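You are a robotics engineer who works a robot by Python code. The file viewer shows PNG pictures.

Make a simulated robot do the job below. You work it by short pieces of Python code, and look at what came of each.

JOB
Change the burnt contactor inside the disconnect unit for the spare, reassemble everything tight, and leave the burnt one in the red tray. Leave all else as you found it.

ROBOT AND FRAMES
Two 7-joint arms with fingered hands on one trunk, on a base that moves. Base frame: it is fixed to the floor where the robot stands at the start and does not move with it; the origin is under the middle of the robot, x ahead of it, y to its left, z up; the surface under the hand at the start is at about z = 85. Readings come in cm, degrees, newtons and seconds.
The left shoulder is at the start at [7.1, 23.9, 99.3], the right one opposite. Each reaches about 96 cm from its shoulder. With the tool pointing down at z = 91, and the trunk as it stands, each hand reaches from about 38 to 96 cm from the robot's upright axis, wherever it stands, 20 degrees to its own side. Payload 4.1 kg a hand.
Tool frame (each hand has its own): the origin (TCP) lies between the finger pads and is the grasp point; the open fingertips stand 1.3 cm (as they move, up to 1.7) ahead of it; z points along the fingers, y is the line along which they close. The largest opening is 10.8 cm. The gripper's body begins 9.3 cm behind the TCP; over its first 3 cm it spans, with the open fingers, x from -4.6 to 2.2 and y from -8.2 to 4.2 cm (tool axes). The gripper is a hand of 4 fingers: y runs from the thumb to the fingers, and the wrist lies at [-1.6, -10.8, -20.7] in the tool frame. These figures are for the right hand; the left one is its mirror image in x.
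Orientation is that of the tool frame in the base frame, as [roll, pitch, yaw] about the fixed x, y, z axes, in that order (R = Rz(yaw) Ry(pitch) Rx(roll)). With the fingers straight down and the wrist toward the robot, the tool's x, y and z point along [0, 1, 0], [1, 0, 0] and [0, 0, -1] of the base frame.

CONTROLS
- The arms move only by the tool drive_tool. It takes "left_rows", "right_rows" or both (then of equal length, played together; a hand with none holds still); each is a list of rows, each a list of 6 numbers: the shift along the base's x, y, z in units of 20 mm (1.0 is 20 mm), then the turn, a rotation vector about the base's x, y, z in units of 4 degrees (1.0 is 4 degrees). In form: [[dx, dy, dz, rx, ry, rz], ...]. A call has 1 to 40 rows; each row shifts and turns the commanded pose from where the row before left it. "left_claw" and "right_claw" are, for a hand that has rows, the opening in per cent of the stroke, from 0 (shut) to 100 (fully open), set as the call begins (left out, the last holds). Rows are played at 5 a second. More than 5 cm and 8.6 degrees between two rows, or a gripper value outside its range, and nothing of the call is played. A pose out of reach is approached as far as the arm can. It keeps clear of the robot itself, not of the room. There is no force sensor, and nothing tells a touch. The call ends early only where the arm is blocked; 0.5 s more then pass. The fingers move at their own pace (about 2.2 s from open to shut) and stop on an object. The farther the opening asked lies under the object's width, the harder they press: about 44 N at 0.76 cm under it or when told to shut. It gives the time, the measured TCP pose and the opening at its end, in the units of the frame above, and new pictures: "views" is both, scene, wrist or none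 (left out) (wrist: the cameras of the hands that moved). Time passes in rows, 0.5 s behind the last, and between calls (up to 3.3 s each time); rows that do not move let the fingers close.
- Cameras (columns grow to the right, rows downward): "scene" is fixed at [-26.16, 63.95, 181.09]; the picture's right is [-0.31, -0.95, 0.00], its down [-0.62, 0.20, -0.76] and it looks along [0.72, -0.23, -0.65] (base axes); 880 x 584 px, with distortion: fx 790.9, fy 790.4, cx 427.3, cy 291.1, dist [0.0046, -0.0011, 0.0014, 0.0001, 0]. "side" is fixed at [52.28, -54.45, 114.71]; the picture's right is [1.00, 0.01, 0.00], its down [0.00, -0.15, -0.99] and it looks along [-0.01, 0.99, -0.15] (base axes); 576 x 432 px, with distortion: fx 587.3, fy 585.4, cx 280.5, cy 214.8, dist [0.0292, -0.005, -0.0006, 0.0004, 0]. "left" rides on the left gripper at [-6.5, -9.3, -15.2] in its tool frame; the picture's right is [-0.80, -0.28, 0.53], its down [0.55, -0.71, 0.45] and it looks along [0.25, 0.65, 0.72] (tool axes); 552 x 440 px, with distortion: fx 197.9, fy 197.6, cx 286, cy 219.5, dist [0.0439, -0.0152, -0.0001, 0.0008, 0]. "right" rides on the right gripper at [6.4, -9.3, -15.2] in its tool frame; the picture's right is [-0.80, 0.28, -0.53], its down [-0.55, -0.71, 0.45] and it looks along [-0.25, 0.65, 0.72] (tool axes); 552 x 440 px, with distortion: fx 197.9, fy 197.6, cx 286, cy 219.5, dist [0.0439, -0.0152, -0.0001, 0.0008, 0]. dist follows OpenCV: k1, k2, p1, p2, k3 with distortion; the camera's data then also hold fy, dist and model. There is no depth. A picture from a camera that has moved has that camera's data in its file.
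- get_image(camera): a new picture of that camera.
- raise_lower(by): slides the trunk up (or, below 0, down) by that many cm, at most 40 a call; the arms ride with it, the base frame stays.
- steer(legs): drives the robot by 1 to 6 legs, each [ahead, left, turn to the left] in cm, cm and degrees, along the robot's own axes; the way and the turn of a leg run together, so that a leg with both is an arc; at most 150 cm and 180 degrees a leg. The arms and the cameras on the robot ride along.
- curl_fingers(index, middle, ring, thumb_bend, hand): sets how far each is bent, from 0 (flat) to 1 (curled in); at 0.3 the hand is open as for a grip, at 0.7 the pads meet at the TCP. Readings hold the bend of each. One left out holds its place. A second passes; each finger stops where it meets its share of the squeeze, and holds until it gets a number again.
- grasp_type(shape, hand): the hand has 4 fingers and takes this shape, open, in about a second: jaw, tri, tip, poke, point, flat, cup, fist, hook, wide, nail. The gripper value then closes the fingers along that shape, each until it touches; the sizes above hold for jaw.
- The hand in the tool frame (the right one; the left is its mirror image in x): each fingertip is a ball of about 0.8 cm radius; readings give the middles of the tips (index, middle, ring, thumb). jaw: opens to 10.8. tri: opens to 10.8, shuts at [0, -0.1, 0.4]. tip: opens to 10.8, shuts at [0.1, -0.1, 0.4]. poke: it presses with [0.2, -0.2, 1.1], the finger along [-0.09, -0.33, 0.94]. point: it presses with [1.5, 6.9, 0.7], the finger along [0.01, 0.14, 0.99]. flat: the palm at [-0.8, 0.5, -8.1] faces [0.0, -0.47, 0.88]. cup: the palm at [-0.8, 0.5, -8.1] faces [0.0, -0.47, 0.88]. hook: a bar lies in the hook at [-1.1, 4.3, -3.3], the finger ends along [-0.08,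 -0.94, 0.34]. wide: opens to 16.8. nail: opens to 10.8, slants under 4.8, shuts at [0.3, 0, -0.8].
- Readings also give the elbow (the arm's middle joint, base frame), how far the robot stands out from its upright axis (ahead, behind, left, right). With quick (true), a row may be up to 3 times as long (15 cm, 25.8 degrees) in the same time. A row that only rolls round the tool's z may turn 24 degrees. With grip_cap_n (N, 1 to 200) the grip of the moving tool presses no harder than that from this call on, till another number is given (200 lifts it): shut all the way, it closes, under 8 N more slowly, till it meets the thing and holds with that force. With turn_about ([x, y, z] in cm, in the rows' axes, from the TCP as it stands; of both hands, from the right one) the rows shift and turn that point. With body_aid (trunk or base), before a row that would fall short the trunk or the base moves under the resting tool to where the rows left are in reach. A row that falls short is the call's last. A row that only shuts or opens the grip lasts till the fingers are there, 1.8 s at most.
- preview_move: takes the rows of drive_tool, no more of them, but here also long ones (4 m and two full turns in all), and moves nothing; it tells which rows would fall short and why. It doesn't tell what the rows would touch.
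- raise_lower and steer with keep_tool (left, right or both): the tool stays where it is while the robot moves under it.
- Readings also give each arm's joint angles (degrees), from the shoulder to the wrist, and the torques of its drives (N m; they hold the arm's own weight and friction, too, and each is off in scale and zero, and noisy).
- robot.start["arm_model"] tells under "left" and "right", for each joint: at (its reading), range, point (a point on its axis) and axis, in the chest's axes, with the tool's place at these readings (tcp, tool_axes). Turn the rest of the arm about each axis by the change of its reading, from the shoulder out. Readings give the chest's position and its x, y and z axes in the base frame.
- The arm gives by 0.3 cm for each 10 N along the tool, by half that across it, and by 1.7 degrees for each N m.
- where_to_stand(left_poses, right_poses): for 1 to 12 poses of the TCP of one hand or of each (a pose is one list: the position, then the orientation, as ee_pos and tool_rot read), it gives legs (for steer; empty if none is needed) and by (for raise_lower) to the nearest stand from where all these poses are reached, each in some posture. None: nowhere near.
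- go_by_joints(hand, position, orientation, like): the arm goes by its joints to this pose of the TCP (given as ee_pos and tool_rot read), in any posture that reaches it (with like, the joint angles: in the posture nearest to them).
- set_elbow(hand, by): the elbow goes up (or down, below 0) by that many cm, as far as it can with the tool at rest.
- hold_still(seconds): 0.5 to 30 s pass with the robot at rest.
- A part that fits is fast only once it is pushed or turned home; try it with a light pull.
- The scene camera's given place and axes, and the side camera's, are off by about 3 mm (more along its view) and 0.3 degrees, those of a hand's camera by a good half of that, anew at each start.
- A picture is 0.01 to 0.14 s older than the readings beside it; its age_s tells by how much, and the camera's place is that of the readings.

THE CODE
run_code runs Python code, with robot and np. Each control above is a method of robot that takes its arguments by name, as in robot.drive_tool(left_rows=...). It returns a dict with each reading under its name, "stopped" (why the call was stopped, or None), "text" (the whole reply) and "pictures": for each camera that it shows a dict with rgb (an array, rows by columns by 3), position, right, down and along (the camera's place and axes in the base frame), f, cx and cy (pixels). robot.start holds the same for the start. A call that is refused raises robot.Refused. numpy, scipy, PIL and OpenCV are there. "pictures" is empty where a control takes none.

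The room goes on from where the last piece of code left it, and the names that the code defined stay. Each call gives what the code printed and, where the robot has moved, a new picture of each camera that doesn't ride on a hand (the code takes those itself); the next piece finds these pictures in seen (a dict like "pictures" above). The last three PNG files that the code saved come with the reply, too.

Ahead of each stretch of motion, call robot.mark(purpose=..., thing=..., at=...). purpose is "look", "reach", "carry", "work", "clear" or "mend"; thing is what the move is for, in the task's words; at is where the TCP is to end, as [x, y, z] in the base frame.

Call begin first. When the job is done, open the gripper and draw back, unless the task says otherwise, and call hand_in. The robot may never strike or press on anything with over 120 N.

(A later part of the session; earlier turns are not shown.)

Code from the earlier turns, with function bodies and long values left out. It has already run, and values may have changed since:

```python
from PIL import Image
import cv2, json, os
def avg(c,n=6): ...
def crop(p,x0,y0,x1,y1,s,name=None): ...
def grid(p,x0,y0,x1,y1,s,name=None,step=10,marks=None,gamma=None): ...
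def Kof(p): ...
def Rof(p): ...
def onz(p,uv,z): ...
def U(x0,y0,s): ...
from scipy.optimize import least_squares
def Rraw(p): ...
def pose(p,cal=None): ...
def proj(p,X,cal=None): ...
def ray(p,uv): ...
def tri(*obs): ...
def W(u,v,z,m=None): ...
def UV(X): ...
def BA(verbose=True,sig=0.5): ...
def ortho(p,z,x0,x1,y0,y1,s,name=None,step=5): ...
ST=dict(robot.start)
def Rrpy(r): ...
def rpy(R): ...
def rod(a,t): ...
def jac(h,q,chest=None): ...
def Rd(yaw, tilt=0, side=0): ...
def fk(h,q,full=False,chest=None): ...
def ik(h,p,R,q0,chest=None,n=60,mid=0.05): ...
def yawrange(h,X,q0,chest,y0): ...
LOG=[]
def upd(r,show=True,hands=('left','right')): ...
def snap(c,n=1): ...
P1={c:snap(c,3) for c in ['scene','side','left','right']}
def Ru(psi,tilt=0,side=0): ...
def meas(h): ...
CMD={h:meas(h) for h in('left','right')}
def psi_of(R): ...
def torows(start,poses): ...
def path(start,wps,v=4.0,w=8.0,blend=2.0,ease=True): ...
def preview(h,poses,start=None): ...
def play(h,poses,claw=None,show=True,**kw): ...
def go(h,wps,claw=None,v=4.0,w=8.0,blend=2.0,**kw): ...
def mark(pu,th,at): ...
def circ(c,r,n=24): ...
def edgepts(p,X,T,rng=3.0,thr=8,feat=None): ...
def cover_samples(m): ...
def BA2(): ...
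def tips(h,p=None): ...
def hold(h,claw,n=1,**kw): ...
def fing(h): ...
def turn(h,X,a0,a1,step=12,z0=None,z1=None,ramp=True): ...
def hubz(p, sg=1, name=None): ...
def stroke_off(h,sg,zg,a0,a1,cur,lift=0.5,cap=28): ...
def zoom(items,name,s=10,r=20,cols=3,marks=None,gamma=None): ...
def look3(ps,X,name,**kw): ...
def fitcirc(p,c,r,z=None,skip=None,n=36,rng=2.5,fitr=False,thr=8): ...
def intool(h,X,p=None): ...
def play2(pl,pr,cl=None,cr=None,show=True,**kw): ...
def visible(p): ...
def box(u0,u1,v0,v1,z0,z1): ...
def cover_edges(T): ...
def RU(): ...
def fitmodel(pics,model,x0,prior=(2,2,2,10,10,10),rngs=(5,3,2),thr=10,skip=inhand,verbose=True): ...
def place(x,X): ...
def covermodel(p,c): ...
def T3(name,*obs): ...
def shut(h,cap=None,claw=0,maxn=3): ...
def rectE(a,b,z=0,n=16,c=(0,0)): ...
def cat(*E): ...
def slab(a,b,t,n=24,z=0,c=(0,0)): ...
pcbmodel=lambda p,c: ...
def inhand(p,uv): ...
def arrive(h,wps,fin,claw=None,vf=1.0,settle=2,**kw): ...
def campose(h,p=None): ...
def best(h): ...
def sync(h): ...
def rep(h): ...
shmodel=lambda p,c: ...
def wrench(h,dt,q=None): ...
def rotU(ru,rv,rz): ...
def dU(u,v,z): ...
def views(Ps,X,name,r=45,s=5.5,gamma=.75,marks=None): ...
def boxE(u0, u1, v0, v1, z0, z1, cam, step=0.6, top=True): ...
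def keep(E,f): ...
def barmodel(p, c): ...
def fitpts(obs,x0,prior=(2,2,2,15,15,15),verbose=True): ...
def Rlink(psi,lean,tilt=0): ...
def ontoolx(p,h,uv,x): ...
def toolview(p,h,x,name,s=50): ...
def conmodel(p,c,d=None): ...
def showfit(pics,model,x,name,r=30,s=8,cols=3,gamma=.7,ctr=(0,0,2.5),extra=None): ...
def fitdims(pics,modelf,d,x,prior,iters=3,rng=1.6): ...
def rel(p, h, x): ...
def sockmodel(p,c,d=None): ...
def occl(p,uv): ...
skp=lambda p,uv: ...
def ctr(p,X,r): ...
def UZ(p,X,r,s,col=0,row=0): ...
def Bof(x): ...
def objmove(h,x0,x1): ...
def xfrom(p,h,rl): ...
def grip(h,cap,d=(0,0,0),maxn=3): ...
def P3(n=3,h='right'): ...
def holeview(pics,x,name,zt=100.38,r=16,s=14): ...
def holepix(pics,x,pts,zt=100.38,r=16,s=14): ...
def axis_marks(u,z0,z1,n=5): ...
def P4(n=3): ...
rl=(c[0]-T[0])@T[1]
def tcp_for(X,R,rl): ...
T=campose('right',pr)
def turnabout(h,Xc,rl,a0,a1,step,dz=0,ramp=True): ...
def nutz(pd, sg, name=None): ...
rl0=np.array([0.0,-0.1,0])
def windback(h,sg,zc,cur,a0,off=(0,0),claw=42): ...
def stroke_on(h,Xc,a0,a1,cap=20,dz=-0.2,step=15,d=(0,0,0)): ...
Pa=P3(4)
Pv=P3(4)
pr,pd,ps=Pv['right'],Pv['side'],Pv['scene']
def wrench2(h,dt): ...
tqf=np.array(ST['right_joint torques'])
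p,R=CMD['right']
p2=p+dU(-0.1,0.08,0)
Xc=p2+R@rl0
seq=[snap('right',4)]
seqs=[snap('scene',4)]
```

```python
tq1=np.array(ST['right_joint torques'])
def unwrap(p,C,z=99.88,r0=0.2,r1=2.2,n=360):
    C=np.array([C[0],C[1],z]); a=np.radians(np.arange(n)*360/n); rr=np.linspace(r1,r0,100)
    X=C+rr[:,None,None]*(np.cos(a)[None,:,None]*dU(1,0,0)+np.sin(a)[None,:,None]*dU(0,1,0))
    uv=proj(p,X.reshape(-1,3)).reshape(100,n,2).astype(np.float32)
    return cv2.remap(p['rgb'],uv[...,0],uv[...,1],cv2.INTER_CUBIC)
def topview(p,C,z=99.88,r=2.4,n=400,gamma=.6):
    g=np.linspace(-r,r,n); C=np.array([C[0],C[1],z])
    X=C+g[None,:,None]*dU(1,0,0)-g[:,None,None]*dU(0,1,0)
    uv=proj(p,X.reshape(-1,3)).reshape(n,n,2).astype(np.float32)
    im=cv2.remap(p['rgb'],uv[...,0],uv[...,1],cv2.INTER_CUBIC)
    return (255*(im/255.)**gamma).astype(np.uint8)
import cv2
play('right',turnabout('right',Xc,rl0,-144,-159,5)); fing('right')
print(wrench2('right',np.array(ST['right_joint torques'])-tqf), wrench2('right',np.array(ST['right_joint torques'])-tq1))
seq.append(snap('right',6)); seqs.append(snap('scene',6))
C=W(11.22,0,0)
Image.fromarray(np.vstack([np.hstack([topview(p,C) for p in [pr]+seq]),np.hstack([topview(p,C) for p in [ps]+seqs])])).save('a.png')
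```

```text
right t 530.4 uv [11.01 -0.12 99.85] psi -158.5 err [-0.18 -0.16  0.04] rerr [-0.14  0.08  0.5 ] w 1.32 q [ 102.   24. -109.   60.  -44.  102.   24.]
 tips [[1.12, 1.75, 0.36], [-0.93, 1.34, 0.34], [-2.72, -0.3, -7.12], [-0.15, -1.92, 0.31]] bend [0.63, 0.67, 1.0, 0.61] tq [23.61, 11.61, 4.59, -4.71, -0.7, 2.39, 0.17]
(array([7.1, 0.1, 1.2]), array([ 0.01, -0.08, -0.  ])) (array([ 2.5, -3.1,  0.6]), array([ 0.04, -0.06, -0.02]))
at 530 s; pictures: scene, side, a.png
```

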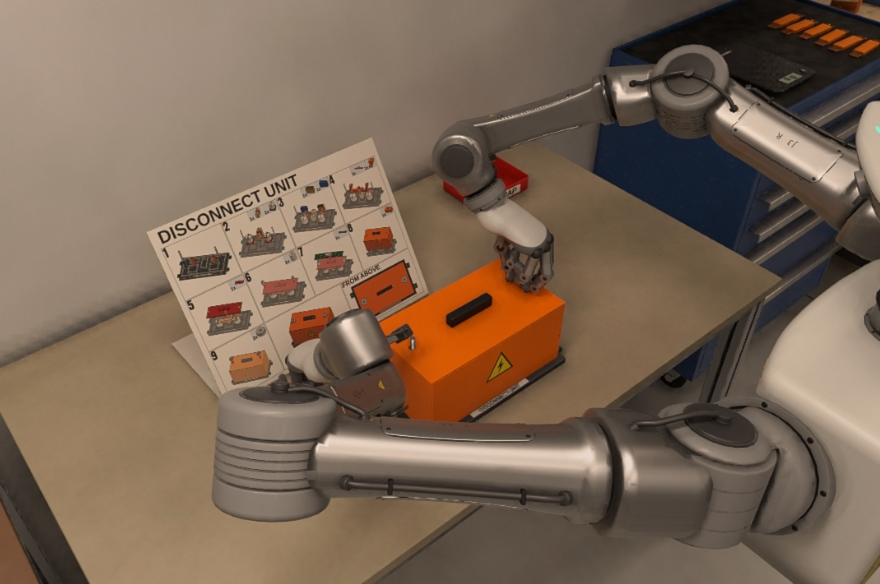

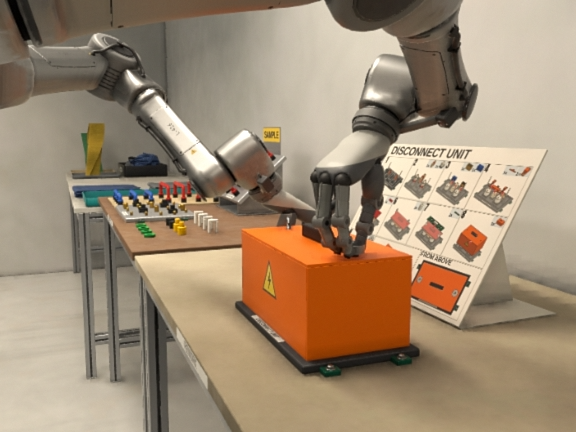

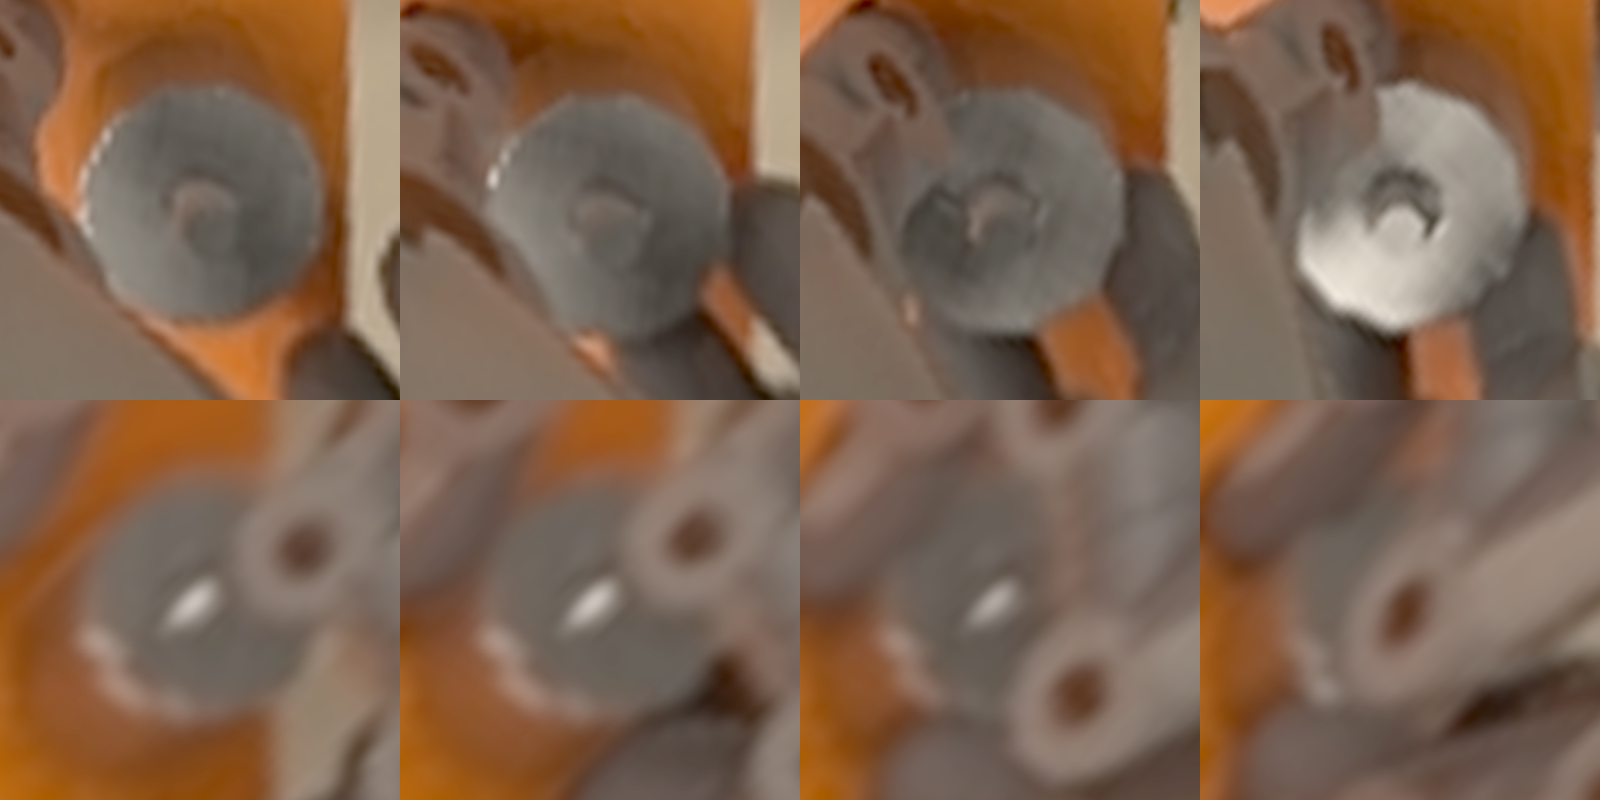

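```python
rlT=np.array([0.12,-0.06,0]); 
# free-hand torque model: gravity only, from the joint model fitted on logged free poses
print([ (L['time_s'],round(psi_of(Rrpy(L['right_tool_rot']))),np.round(L['right_joint torques'],2).tolist()) for L in LOG if 'right_grip_width' in L and L['right_grip_width']>4.2 and abs(UV(L['right_ee_pos'])[0]-11.2)<0.5 and L['time_s']>470])
Xc=np.array([Xc[0],Xc[1],Xc[2]+0.06])
play('right',turnabout('right',Xc,rlT,-159,-195,10)); fing('right')
print(wrench2('right',np.array(ST['right_joint torques'])-tqf))
seq.append(snap('right',6)); seqs.append(snap('side',4))
Image.fromarray(np.hstack([topview(p,C) for p in seq[-3:]])).save('a.png')
```

```text
[(477.9, 85, [21.8, 4.66, 9.26, -3.23, 0.69, 0.0, -0.15]), (481.8, 44, [20.33, 5.43, 8.99, -4.13, 0.16, -0.27, -0.11]), (490.5, 85, [21.65, 5.1, 9.2, -3.44, 0.62, -0.08, -0.17]), (494.2, 45, [20.12, 5.48, 9.66, -3.86, 0.23, -0.42, -0.22]), (503.1, 85, [21.6, 5.25, 9.08, -3.23, 0.64, 0.04, -0.15]), (506.9, 44, [19.47, 5.22, 9.29, -3.63, 0.24, -0.43, -0.16]), (515.8, 85, [21.65, 4.8, 8.98, -3.22, 0.58, -0.02, -0.21]), (519.6, 45, [20.31, 4.42, 8.89, -3.66, 0.5, -0.42, -0.34]), (527.0, -130, [23.54, 9.3, 7.22, -4.13, 0.47, 1.12, -0.18])]
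right t 532.0 uv [10.97  0.16 99.97] psi 165.2 err [-0.05  0.06  0.1 ] rerr [-0.52  0.08  0.23] w 1.33 q [ 100.   32. -108.   66.  -32.   89.   53.]
 tips [[0.78, 1.78, 0.36], [-0.93, 1.34, 0.34], [-2.72, -0.3, -7.12], [-0.15, -1.92, 0.31]] bend [0.63, 0.67, 1.0, 0.61] tq [24.22, 9.29, 7.56, -3.13, 0.78, 2.4, 0.07]
(array([ 2.2, -4.1,  3.2]), array([ 0.02, -0.07, -0.01]))
at 532 s; pictures: scene, side, a.png
```

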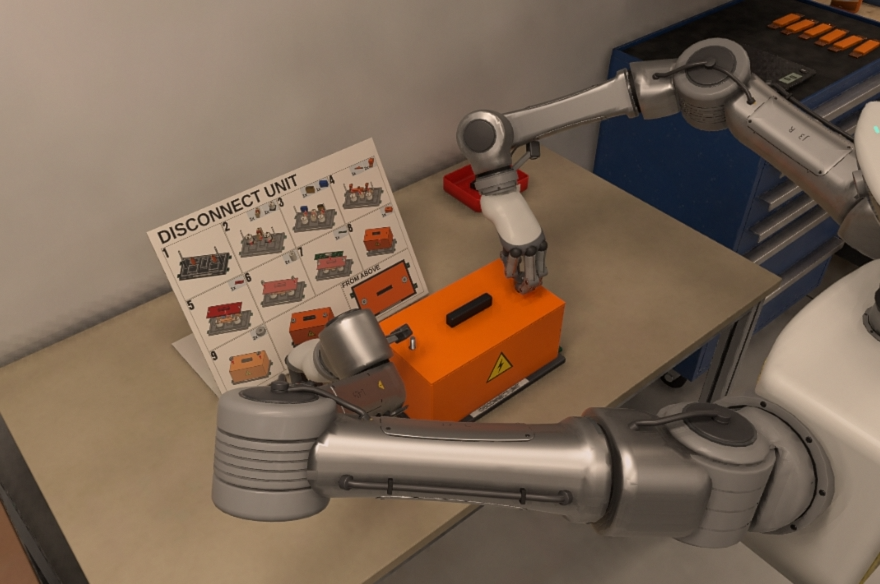

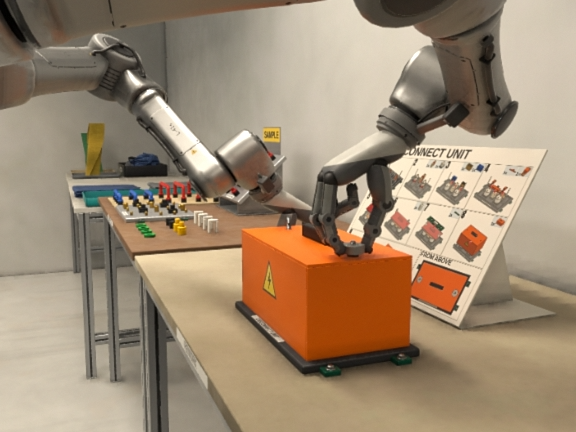

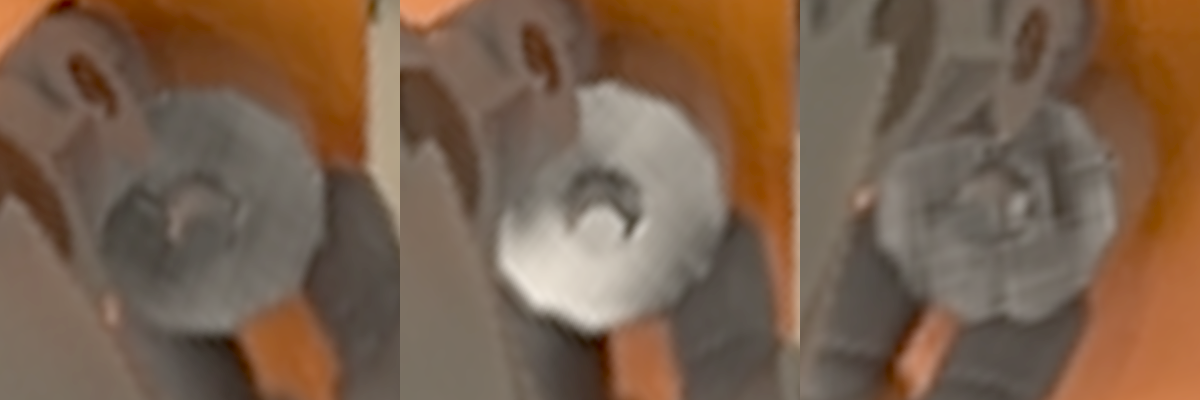

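```python
from scipy.ndimage import gaussian_filter1d, map_coordinates
def rimprofile(p,h,C,z=99.88):
    C=np.array([C[0],C[1],z]); a=np.radians(np.arange(0,360,3.)); rr=np.linspace(1.15,1.8,66)
    out=None
    for it in range(3):
        X=C+rr[:,None,None]*(np.cos(a)[None,:,None]*dU(1,0,0)+np.sin(a)[None,:,None]*dU(0,1,0))
        uv=proj(p,X.reshape(-1,3)).reshape(len(rr),len(a),2)
        im=np.stack([map_coordinates(p['rgb'][...,k].astype(float),[uv[...,1],uv[...,0]],order=3) for k in range(3)],-1)
        g=np.linalg.norm(gaussian_filter1d(im,2,axis=0,order=1),axis=-1); i=g.argmax(0); r=rr[i]; w=g.max(0)
        f=lambda x:(r-x[0]-x[1]*np.cos(a)-x[2]*np.sin(a))*np.minimum(w,1)
        o=least_squares(f,[1.45,0,0],loss='cauchy',f_scale=.04); C=C+dU(o.x[1],o.x[2],0)
    res=r-o.x[0]-o.x[1]*np.cos(a)-o.x[2]*np.sin(a); ok=(np.abs(res)<0.08)&(w>0.3)
    amp={n:(res[ok]*np.exp(1j*n*a[ok])).mean()*2 for n in (10,11,12,13,14,16)}
    return C,o.x[0],ok.sum(),amp
for p in [Pa['right'],Pv['right']]+seq:
    c,r,n,amp=rimprofile(p,'right',C); psi=psi_of(campose('right',p)[1])
    print('psi %.0f'%psi,'r %.2f'%r,n,{k:round(abs(v),3) for k,v in amp.items()},'corner phase12 %.1f'%(np.degrees(np.angle(amp[12]))/12%30))
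zoom([(p,(278,257)) for p in seq],'a.png',r=20,s=11,cols=4,gamma=.6)
```

```text
psi 45 r 1.50 86 {10: np.float64(0.015), 11: np.float64(0.008), 12: np.float64(0.015), 13: np.float64(0.006), 14: np.float64(0.006), 16: np.float64(0.006)} corner phase12 17.5
psi -130 r 1.47 96 {10: np.float64(0.014), 11: np.float64(0.001), 12: np.float64(0.016), 13: np.float64(0.006), 14: np.float64(0.012), 16: np.float64(0.003)} corner phase12 14.8
psi -130 r 1.49 99 {10: np.float64(0.006), 11: np.float64(0.015), 12: np.float64(0.015), 13: np.float64(0.012), 14: np.float64(0.012), 16: np.float64(0.004)} corner phase12 17.2
psi -144 r 1.48 86 {10: np.float64(0.009), 11: np.float64(0.005), 12: np.float64(0.019), 13: np.float64(0.012), 14: np.float64(0.002), 16: np.float64(0.011)} corner phase12 15.0
psi -158 r 1.43 92 {10: np.float64(0.01), 11: np.float64(0.003), 12: np.float64(0.022), 13: np.float64(0.014), 14: np.float64(0.003), 16: np.float64(0.011)} corner phase12 25.8
psi 165 r 1.44 86 {10: np.float64(0.009), 11: np.float64(0.012), 12: np.float64(0.03), 13: np.float64(0.018), 14: np.float64(0.011), 16: np.float64(0.014)} corner phase12 18.4
at 532 s; pictures: a.png
```

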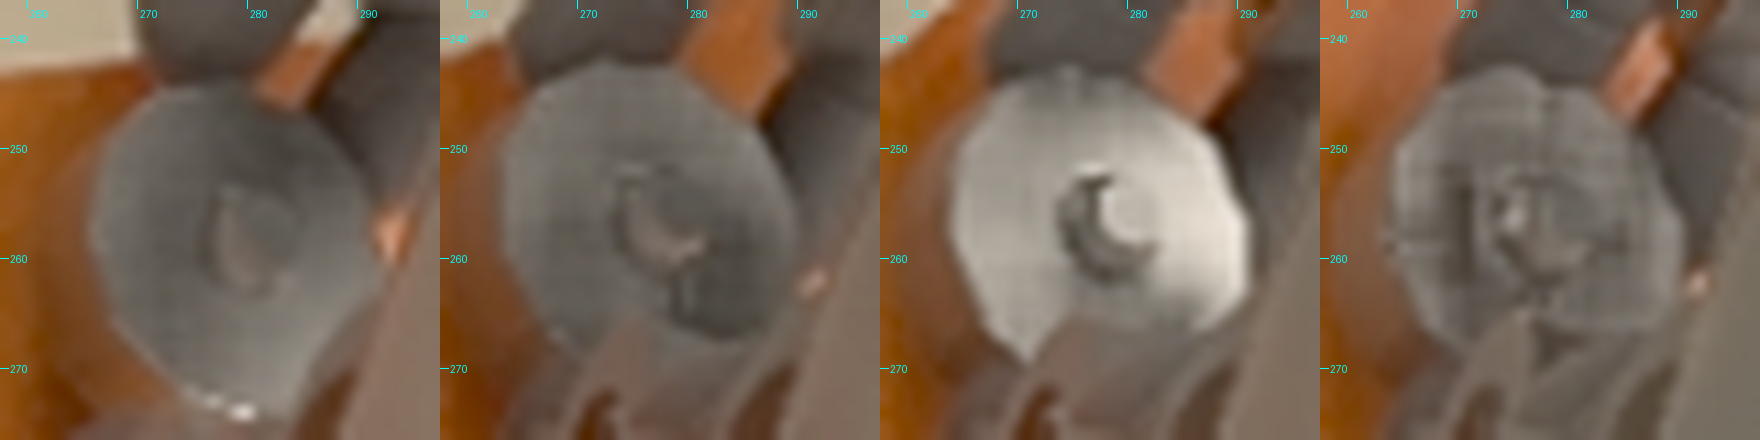

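```python
def phase(h,sg,n=6):
    p=snap(h,n); c,r,k,amp=rimprofile(p,h,W(sg*11.22,0,0)); psi=psi_of(campose(h,p)[1])
    ph=np.degrees(np.angle(amp[12]))/12%30
    print('   psi %.1f'%psi,'amp %.3f'%abs(amp[12]),'phase world %.1f'%ph,'in hand %.1f'%((ph-psi)%30)); return p
phase('right',1)
play('right',turnabout('right',Xc,rlT,-195,-235,10)); fing('right')
print(wrench2('right',np.array(ST['right_joint torques'])-np.array([23.2,6.5,8.8,-3.5,0.8,0.6,-0.17])))
seq.append(phase('right',1))
pd=snap('side',4)
zoom([(seq[-1],(278,257)),(pd,proj(pd,W(11.22,0,99.5))[0]),(seqs[-1],proj(pd,W(11.22,0,99.5))[0]),(P1['side'],proj(pd,W(11.22,0,99.5))[0])],'a.png',r=20,s=11,cols=4,gamma=.6,marks=axis_marks(11.22,98.38,101.38,4))
```

```text
psi 165.2 amp 0.028 phase world 18.1 in hand 2.9
right t 533.5 uv [11.03  0.27 99.91] psi 125.6 err [0.   0.08 0.04] rerr [-0.21  0.02  0.63] w 1.33 q [  99.   43. -108.   81.  -27.   62.   83.]
 tips [[0.78, 1.78, 0.36], [-0.93, 1.34, 0.34], [-2.72, -0.3, -7.12], [-0.15, -1.92, 0.31]] bend [0.63, 0.67, 1.0, 0.61] tq [22.6, 7.63, 9.28, -1.26, 1.06, 1.8, 0.06]
(array([ 2.7, -5. ,  2.4]), array([ 0.05,  0.08, -0.05]))
   psi 125.6 amp 0.017 phase world 8.3 in hand 2.7
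at 534 s; pictures: scene, side, a.png
```

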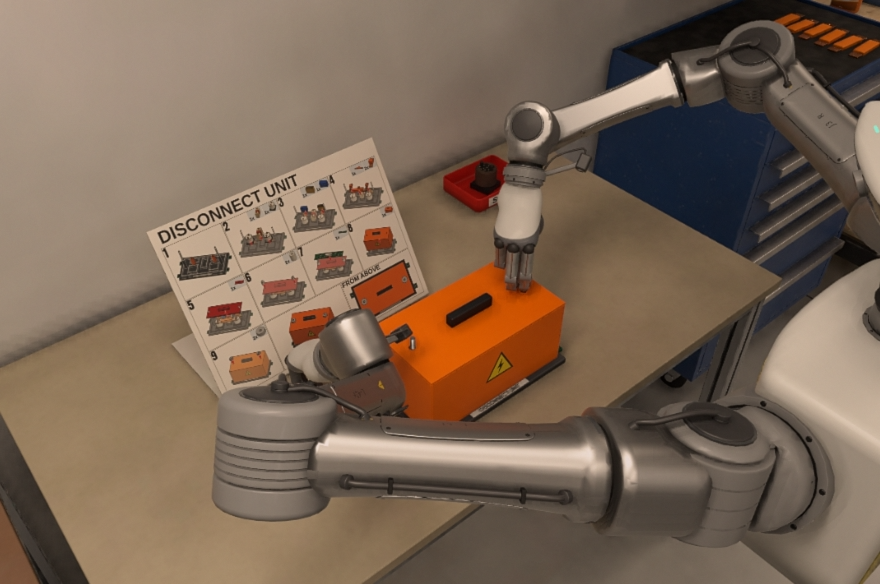

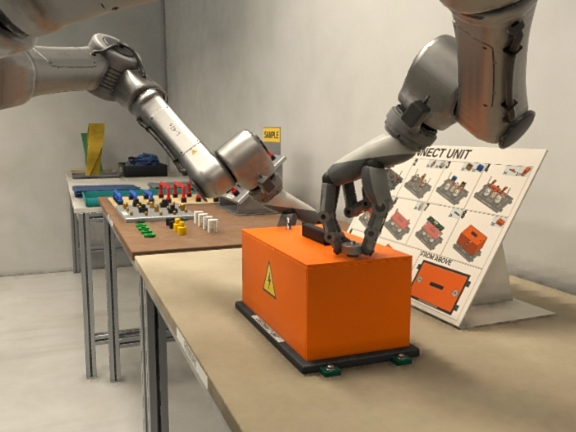

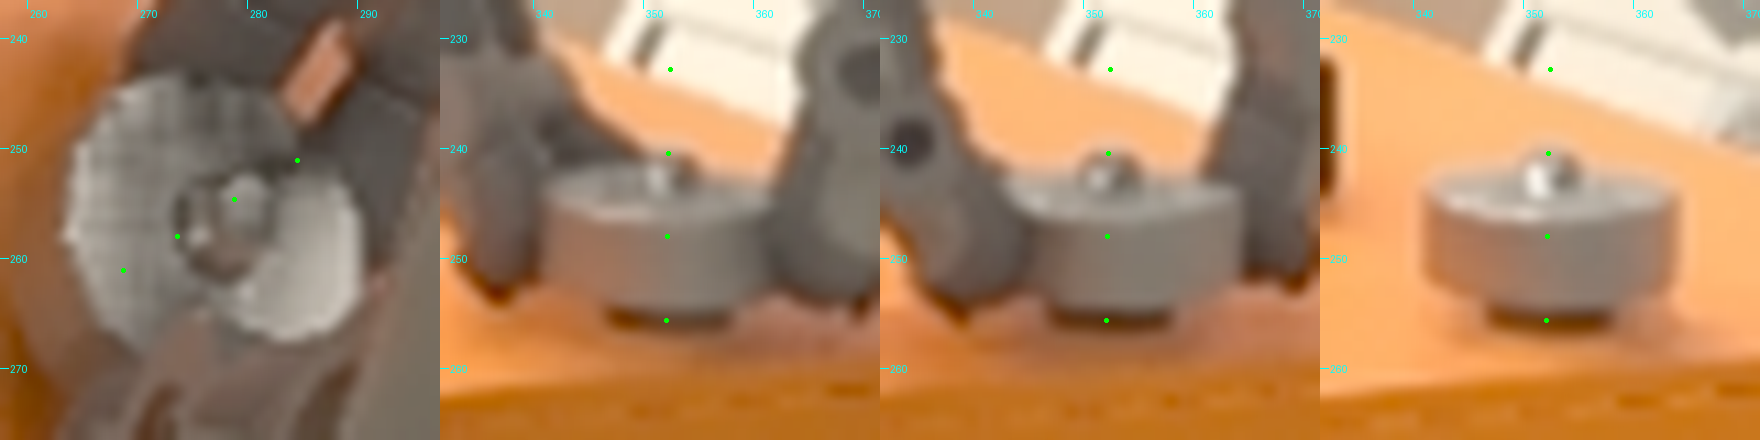

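```python
play('right',turnabout('right',Xc,rlT,-235,-275,10)); fing('right')
print(wrench2('right',np.array(ST['right_joint torques'])-np.array([21.65,4.95,9.13,-3.28,0.63,-0.01,-0.17])))
seq.append(phase('right',1))
pd=snap('side',4)
zoom([(seq[-1],(278,257)),(pd,proj(pd,W(11.22,0,99.5))[0]),(P1['side'],proj(pd,W(11.22,0,99.5))[0])],'a.png',r=20,s=11,cols=4,gamma=.6,marks=axis_marks(11.22,98.38,101.38,4))
```

```text
right t 535.0 uv [11.2   0.45 99.83] psi 85.8 err [ 0.1   0.2  -0.04] rerr [0.31 0.33 0.76] w 1.3 q [ 106.   51. -118.   98.  -27.   29.  116.]
 tips [[0.78, 1.78, 0.36], [-0.86, 1.29, 0.48], [-2.72, -0.3, -7.12], [-0.15, -1.92, 0.31]] bend [0.63, 0.66, 1.0, 0.61] tq [21.39, 4.79, 9.93, -0.68, 1.02, 1.15, 0.23]
(array([ 1.1, -6.1,  2.7]), array([ 0.01,  0.02, -0.21]))
   psi 85.8 amp 0.027 phase world 4.0 in hand 8.3
at 535 s; pictures: scene, side, a.png
```

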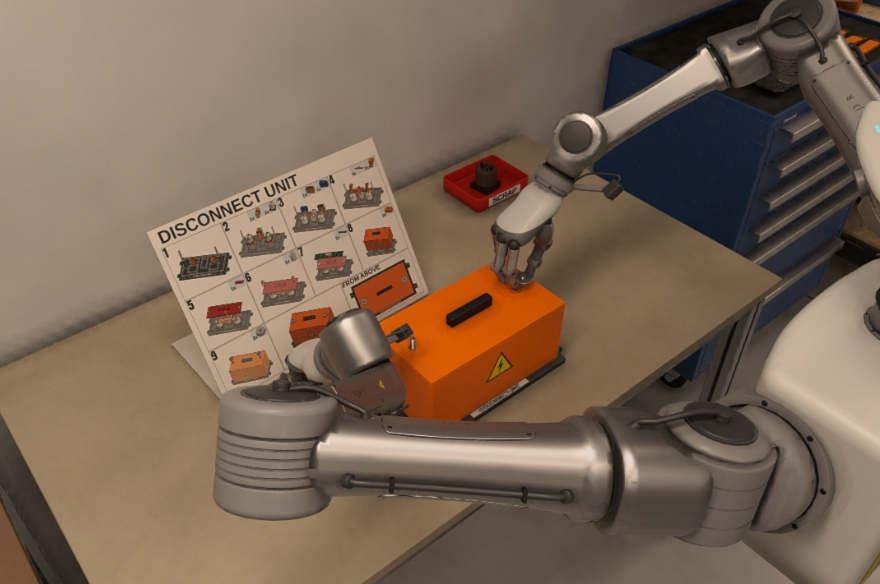

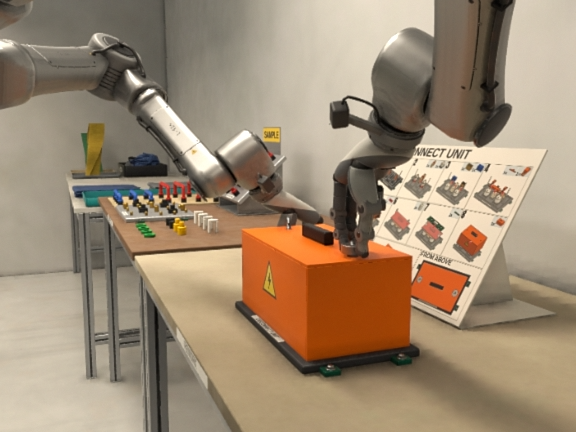

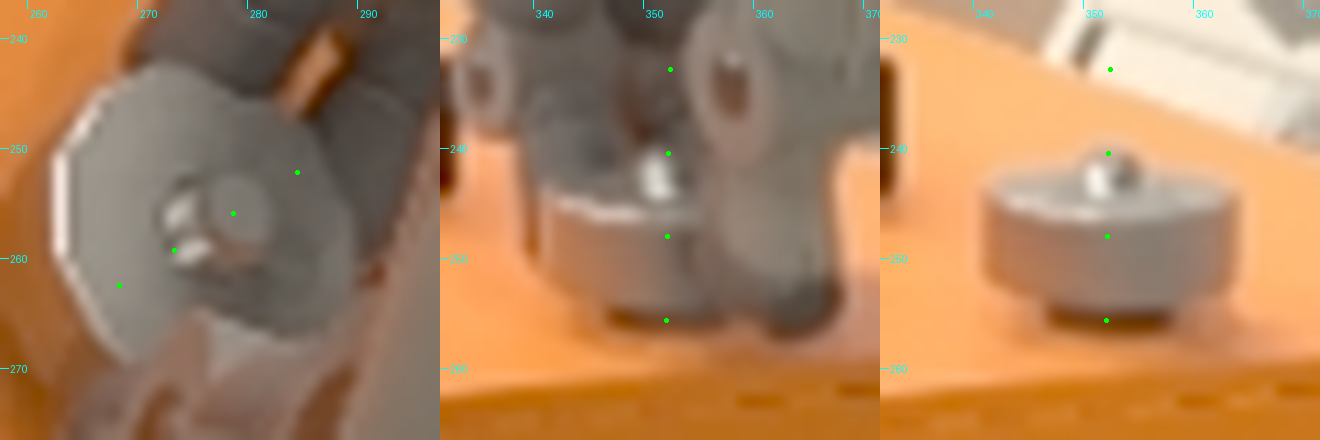

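```python
print(ST.get("right joints allow a turn about the tool's z of"))
poses=turnabout('right',Xc,rlT,-275,-305,5)
r=robot.preview_move(right_rows=torows(CMD['right'],poses)); print(r['text'][:200])
tqF=np.array([21.65,4.95,9.13,-3.28,0.63,-0.01,-0.17])
if 'every row' in r['text']:
    play('right',turnabout('right',Xc,rlT,-275,-289,5)); fing('right')
    print(wrench2('right',np.array(ST['right_joint torques'])-tqF))
    seq.append(phase('right',1))
    zoom([(p,(278,257)) for p in seq[-3:]],'a.png',r=20,s=11,cols=4,gamma=.6)
```

```text
[40.0, -320.0]
every row is in reach
right fingertips at the last pose, as now bent (base frame): [[60.8, 21.6, 99.6], [62.3, 20.8, 99.6], [63.7, 18.7, 107.1], [60.8, 17.9, 99.7]]
right t 536.3 uv [11.36  0.56 99.89] psi 71.6 err [0.23 0.3  0.02] rerr [0.29 0.34 0.57] w 1.26 q [ 112.   51. -126.  103.  -28.   17.  130.]
 tips [[1.31, 1.6, 0.35], [-0.8, 1.32, 0.36], [-2.72, -0.3, -7.12], [-0.11, -1.77, 0.32]] bend [0.64, 0.66, 1.0, 0.61] tq [20.31, 2.86, 9.83, 0.59, 0.85, 1.75, 0.32]
(array([-0.6, -8.5,  0.6]), array([-0.05, -0.02, -0.21]))
   psi 71.6 amp 0.016 phase world 25.5 in hand 13.9
at 536 s; pictures: scene, side, a.png
```

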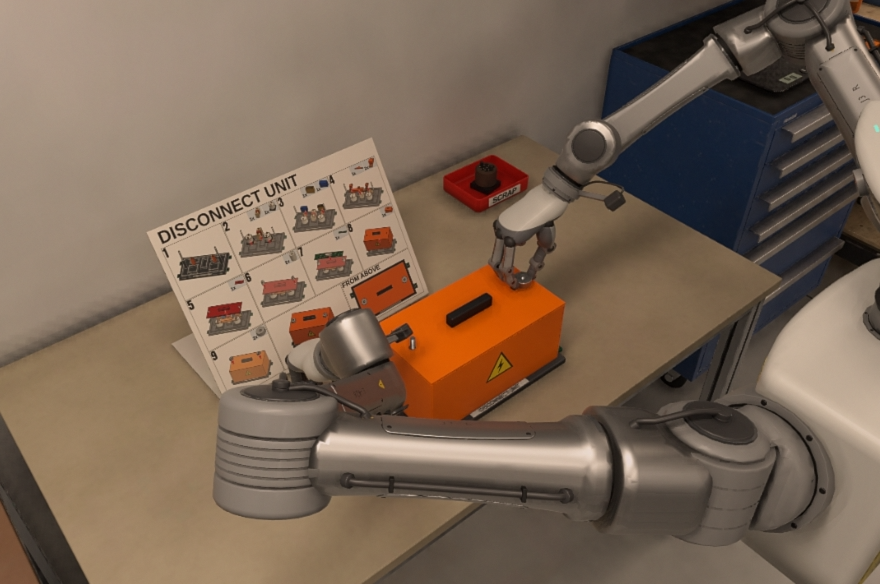

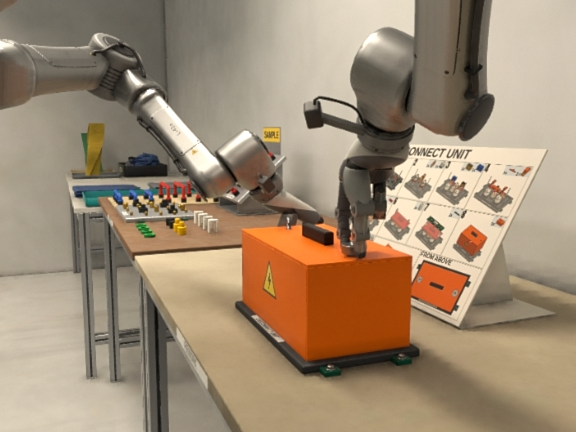

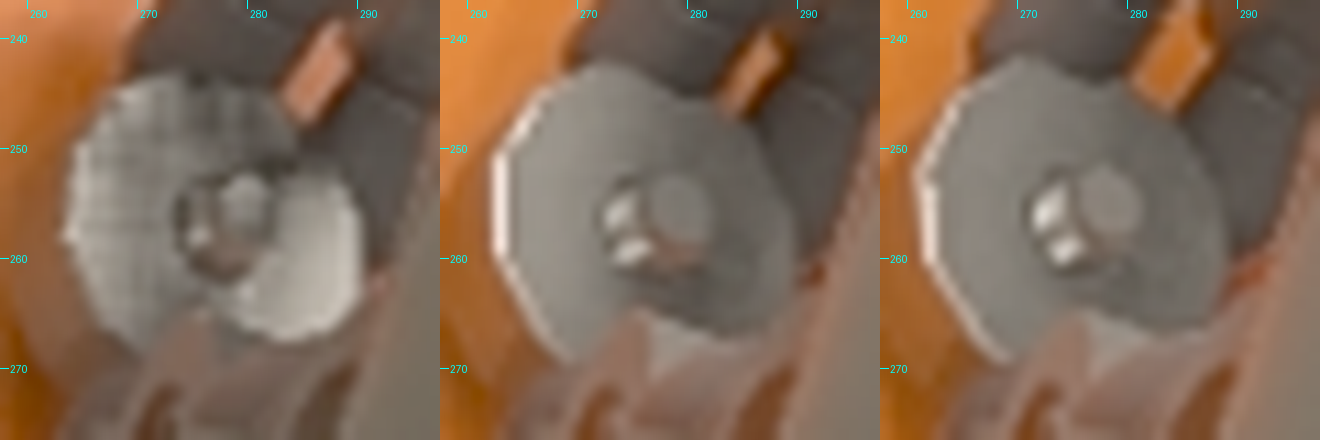

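```python
poses=turnabout('right',Xc,rlT,-289,-303,5)
r=robot.preview_move(right_rows=torows(CMD['right'],poses)); print(r['text'][:60])
if 'every row' in r['text']:
    play('right',poses); fing('right')
    tqL=np.array(ST['right_joint torques'])
    print(wrench2('right',tqL-tqF))
    seq.append(phase('right',1))
    zoom([(p,(278,257)) for p in seq[-3:]],'a.png',r=20,s=11,cols=4,gamma=.6)
```

```text
every row is in reach
right fingertips at the last pose, as 
right t 537.6 uv [11.71  0.98 99.78] psi 58.0 err [ 0.55  0.72 -0.09] rerr [0.44 0.18 0.98] w 1.21 q [ 120.   48. -136.  108.  -25.    5.  142.]
 tips [[1.33, 1.79, 0.32], [-0.92, 0.52, 0.14], [-2.72, -0.3, -7.12], [-0.04, -1.59, 0.27]] bend [0.61, 0.71, 1.0, 0.62] tq [20.58, -2.6, 12.34, 5.03, 0.86, 2.47, 0.77]
(array([-10. , -14.3,  -2.9]), array([ 0.  , -0.08, -0.39]))
   psi 58.0 amp 0.004 phase world 22.2 in hand 24.2
at 538 s; pictures: scene, side, a.png
```

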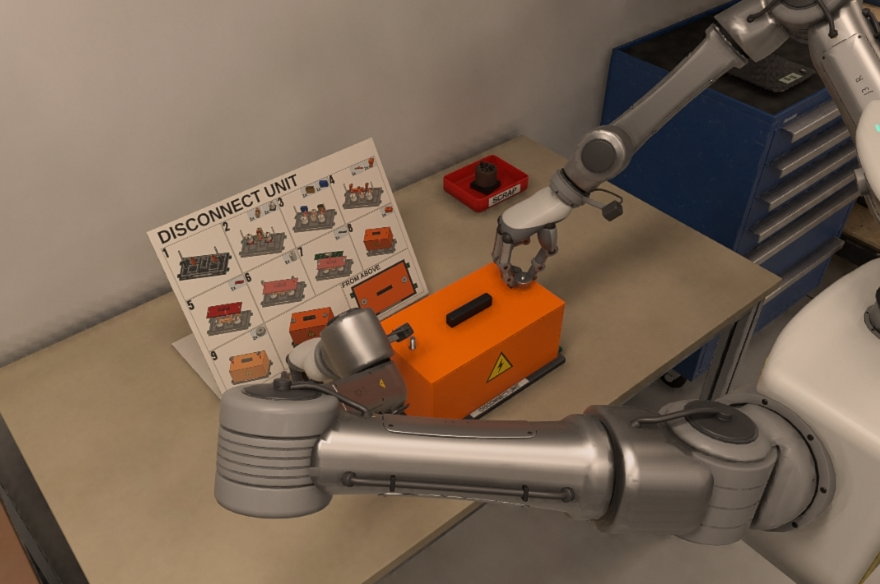

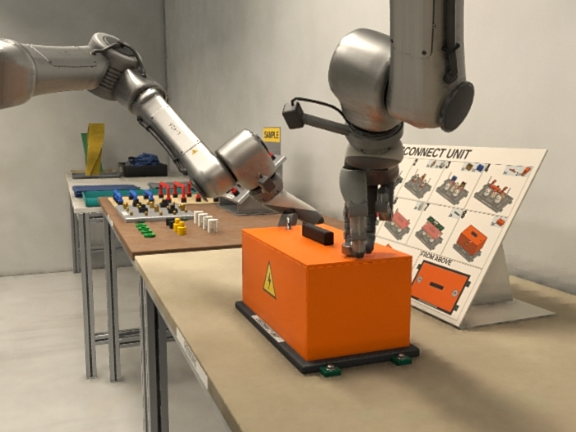

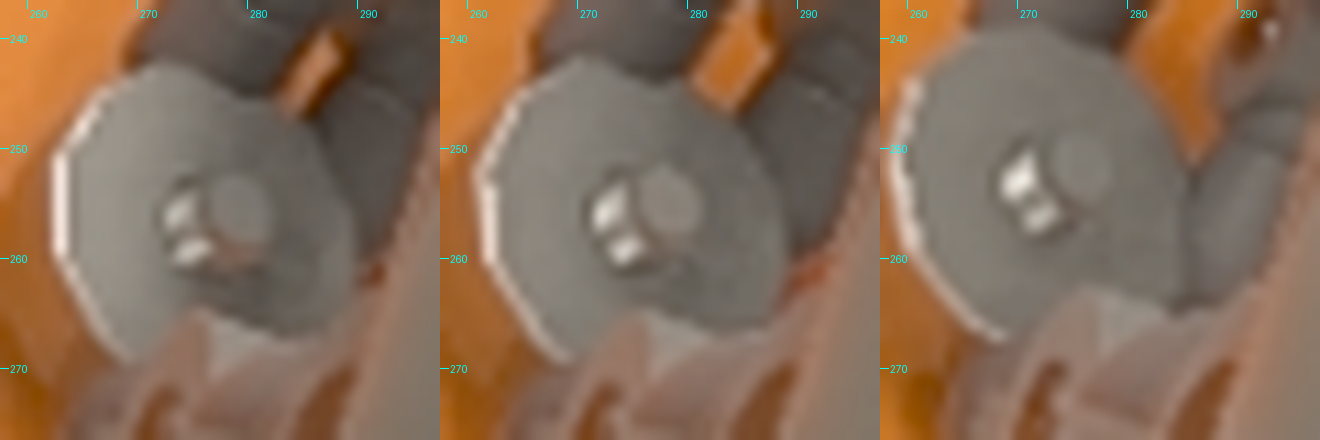

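```python
hold('right',42,n=4); fing('right')
tq_f=np.array(ST['right_joint torques']); print('torque before opening',wrench2('right',tqL-tq_f))
seq.append(phase('right',1))
pd=snap('side',4); ps=snap('scene',4)
zoom([(seq[-1],(278,257)),(pd,proj(pd,W(11.22,0,99.5))[0]),(ps,proj(ps,W(11.22,0,99.5))[0]),(P1['scene'],proj(ps,W(11.22,0,99.5))[0])],'a.png',r=20,s=11,cols=4,gamma=.6)
for p in seq[-5:]:
    c,r,n,amp=rimprofile(p,'right',W(11.22,0,0)); print(UV(c),round(r,2),n,round(abs(amp[12]),3),'%.1f'%(np.degrees(np.angle(amp[12]))/12%30))
Image.fromarray(np.hstack([topview(p,rimprofile(p,'right',W(11.22,0,0))[0]) for p in seq[-4:]])).save('b.png')
```

```text
right t 539.6 uv [ 11.19   0.23 100.15] psi 57.4 err [ 0.02 -0.03  0.28] rerr [0.17 0.15 0.35] w 4.65 q [ 121.   47. -137.  109.  -24.    4.  143.]
 tips [[1.03, 2.94, 0.41], [-0.91, 3.09, 0.46], [-2.64, -0.78, -6.0], [-0.28, -3.06, 0.31]] bend [0.53, 0.53, 0.95, 0.53] tq [20.3, 3.95, 6.78, -4.38, 0.21, -0.27, -0.16]
torque before opening (array([-10.3, -17.2,   2.2]), array([-0.06, -0.03, -0.18]))
   psi 57.4 amp 0.015 phase world 23.0 in hand 25.5
[11.14  0.14 99.88] 1.42 78 0.017 8.3
[11.18  0.05 99.88] 1.48 78 0.027 4.0
[11.36  0.15 99.88] 1.47 78 0.016 25.5
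[11.28  0.17 99.88] 1.47 78 0.004 22.2
[11.18  0.25 99.88] 1.51 89 0.015 23.0
at 540 s; pictures: scene, side, a.png, b.png
```

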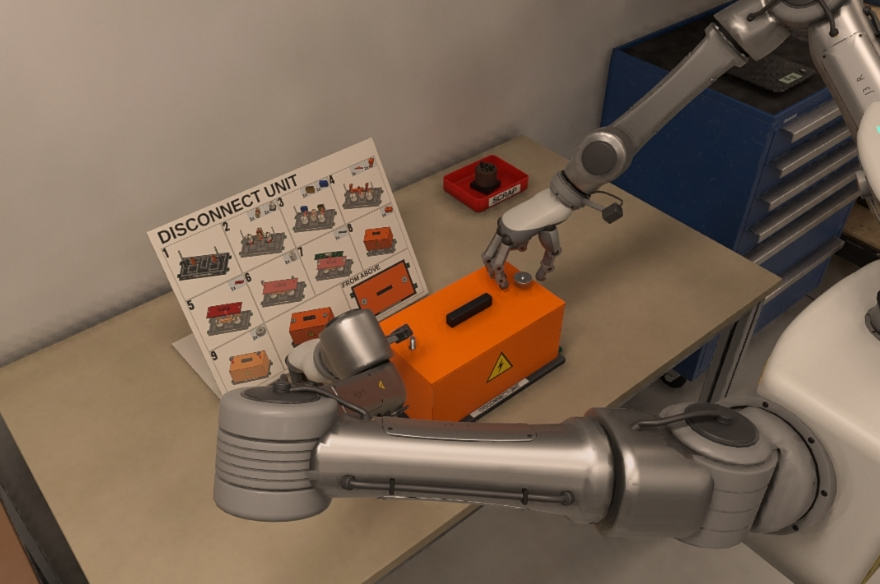

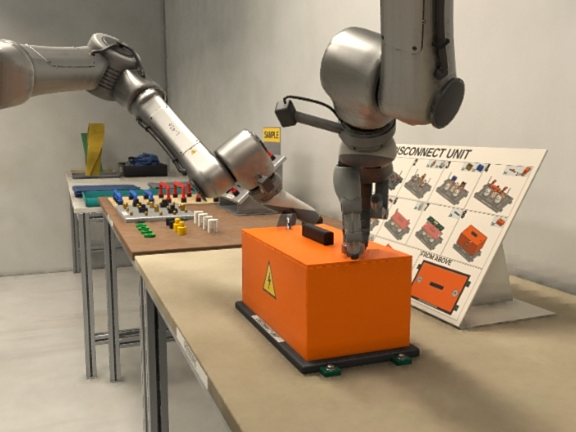

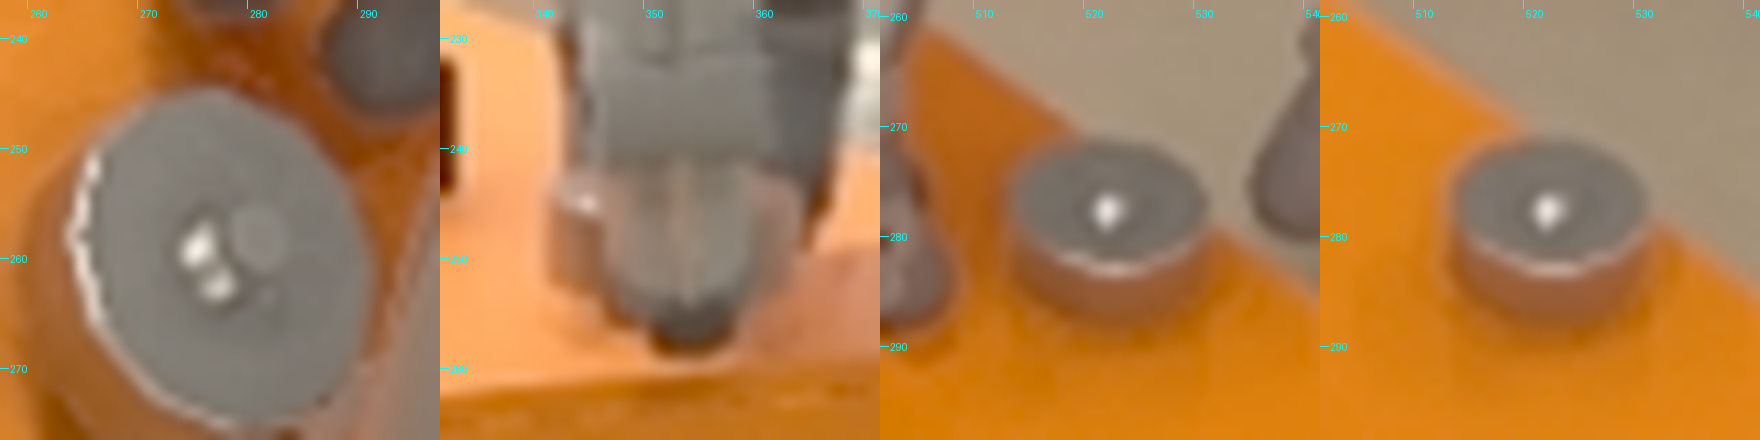

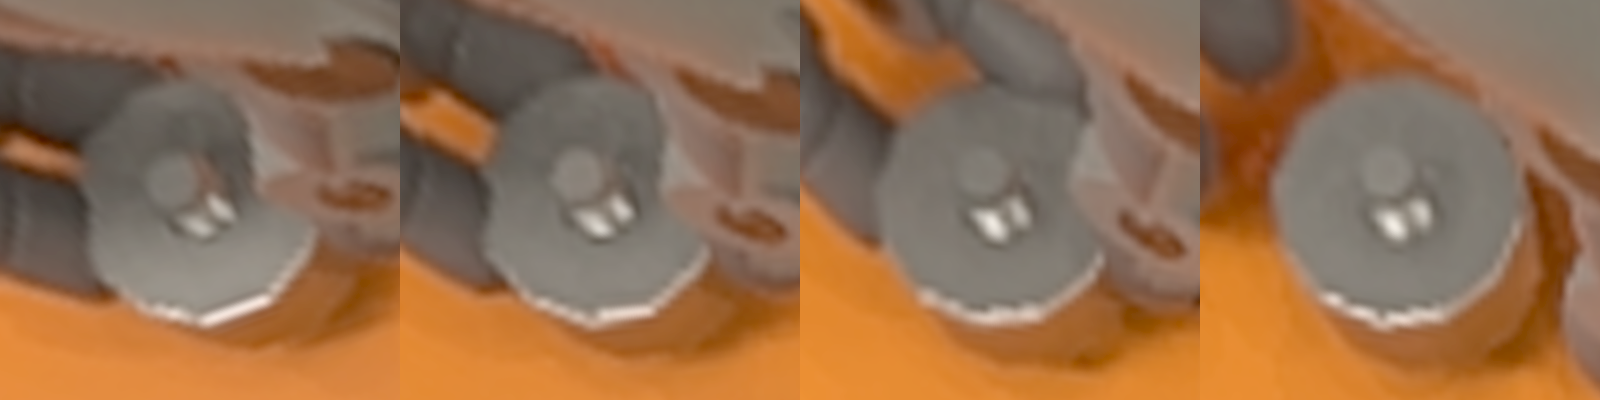

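```python
Xc=W(11.22,0.0,99.8)
play('right',turnabout('right',Xc,rl0,-303,-250,18)); 
p=phase('right',1); T=campose('right',p); c=rimprofile(p,'right',W(11.22,0,0))[0]; rl=(c-T[0])@T[1]; print('nut in tool',rl, UV(T[0]),UV(meas('right')[0]))
tq_f=np.array(ST['right_joint torques'])
```

```text
Traceback (most recent call last):
  File "code168", line 2, in <module>
    play('right',turnabout('right',Xc,rl0,-303,-250,18));
    ~~~~^^^^^^^^^^^^^^^^^^^^^^^^^^^^^^^^^^^^^^^^^^^^^^^^
  File "code11", line 36, in play
    r=robot.drive_tool(**a,**kw); upd(r,False); CMD[h]=ch[-1]
Refused: row 1 steps farther than a row can; nothing moved
at 540 s; pictures: scene, side
```

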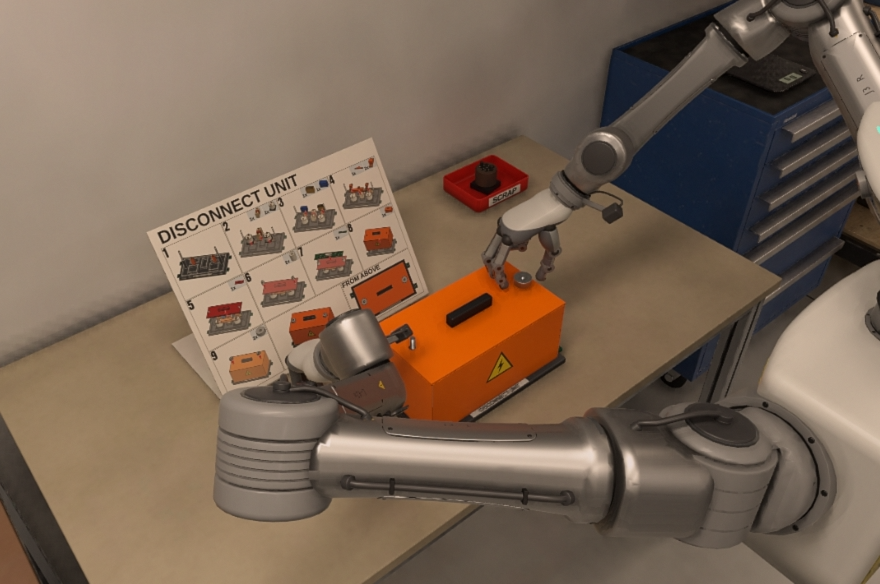

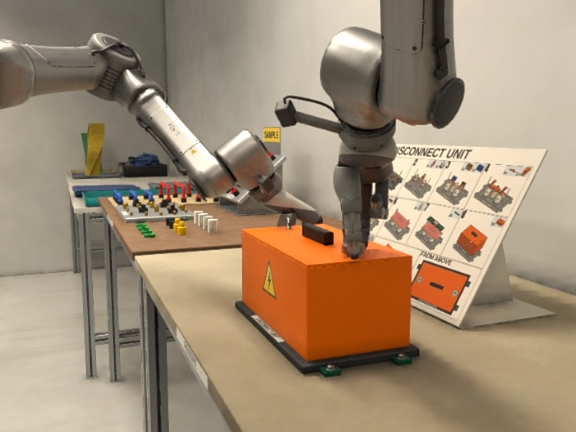

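```python
Xc=W(11.22,0.05,99.8)
play('right',[(Xc-Ru(-297)@rl0,Ru(-297))]+turnabout('right',Xc,rl0,-297,-250,18)); 
p=phase('right',1); T=campose('right',p); c=rimprofile(p,'right',W(11.22,0,0))[0]; rl=(c-T[0])@T[1]; print('nut in tool',rl, UV(T[0]),UV(meas('right')[0]))
tq_f=np.array(ST['right_joint torques'])
```

```text
right t 541.1 uv [11.22 -0.19 99.93] psi 110.4 err [ 0.09 -0.2   0.13] rerr [-0.06  0.07  0.44] w 4.61 q [ 100.   48. -110.   88.  -27.   50.   96.]
   psi 110.4 amp 0.015 phase world 22.8 in hand 2.3
nut in tool [-0.23 -0.06  0.05] [11.32 -0.27 99.93] [11.12 -0.11 99.93]
at 541 s; pictures: scene, side
```

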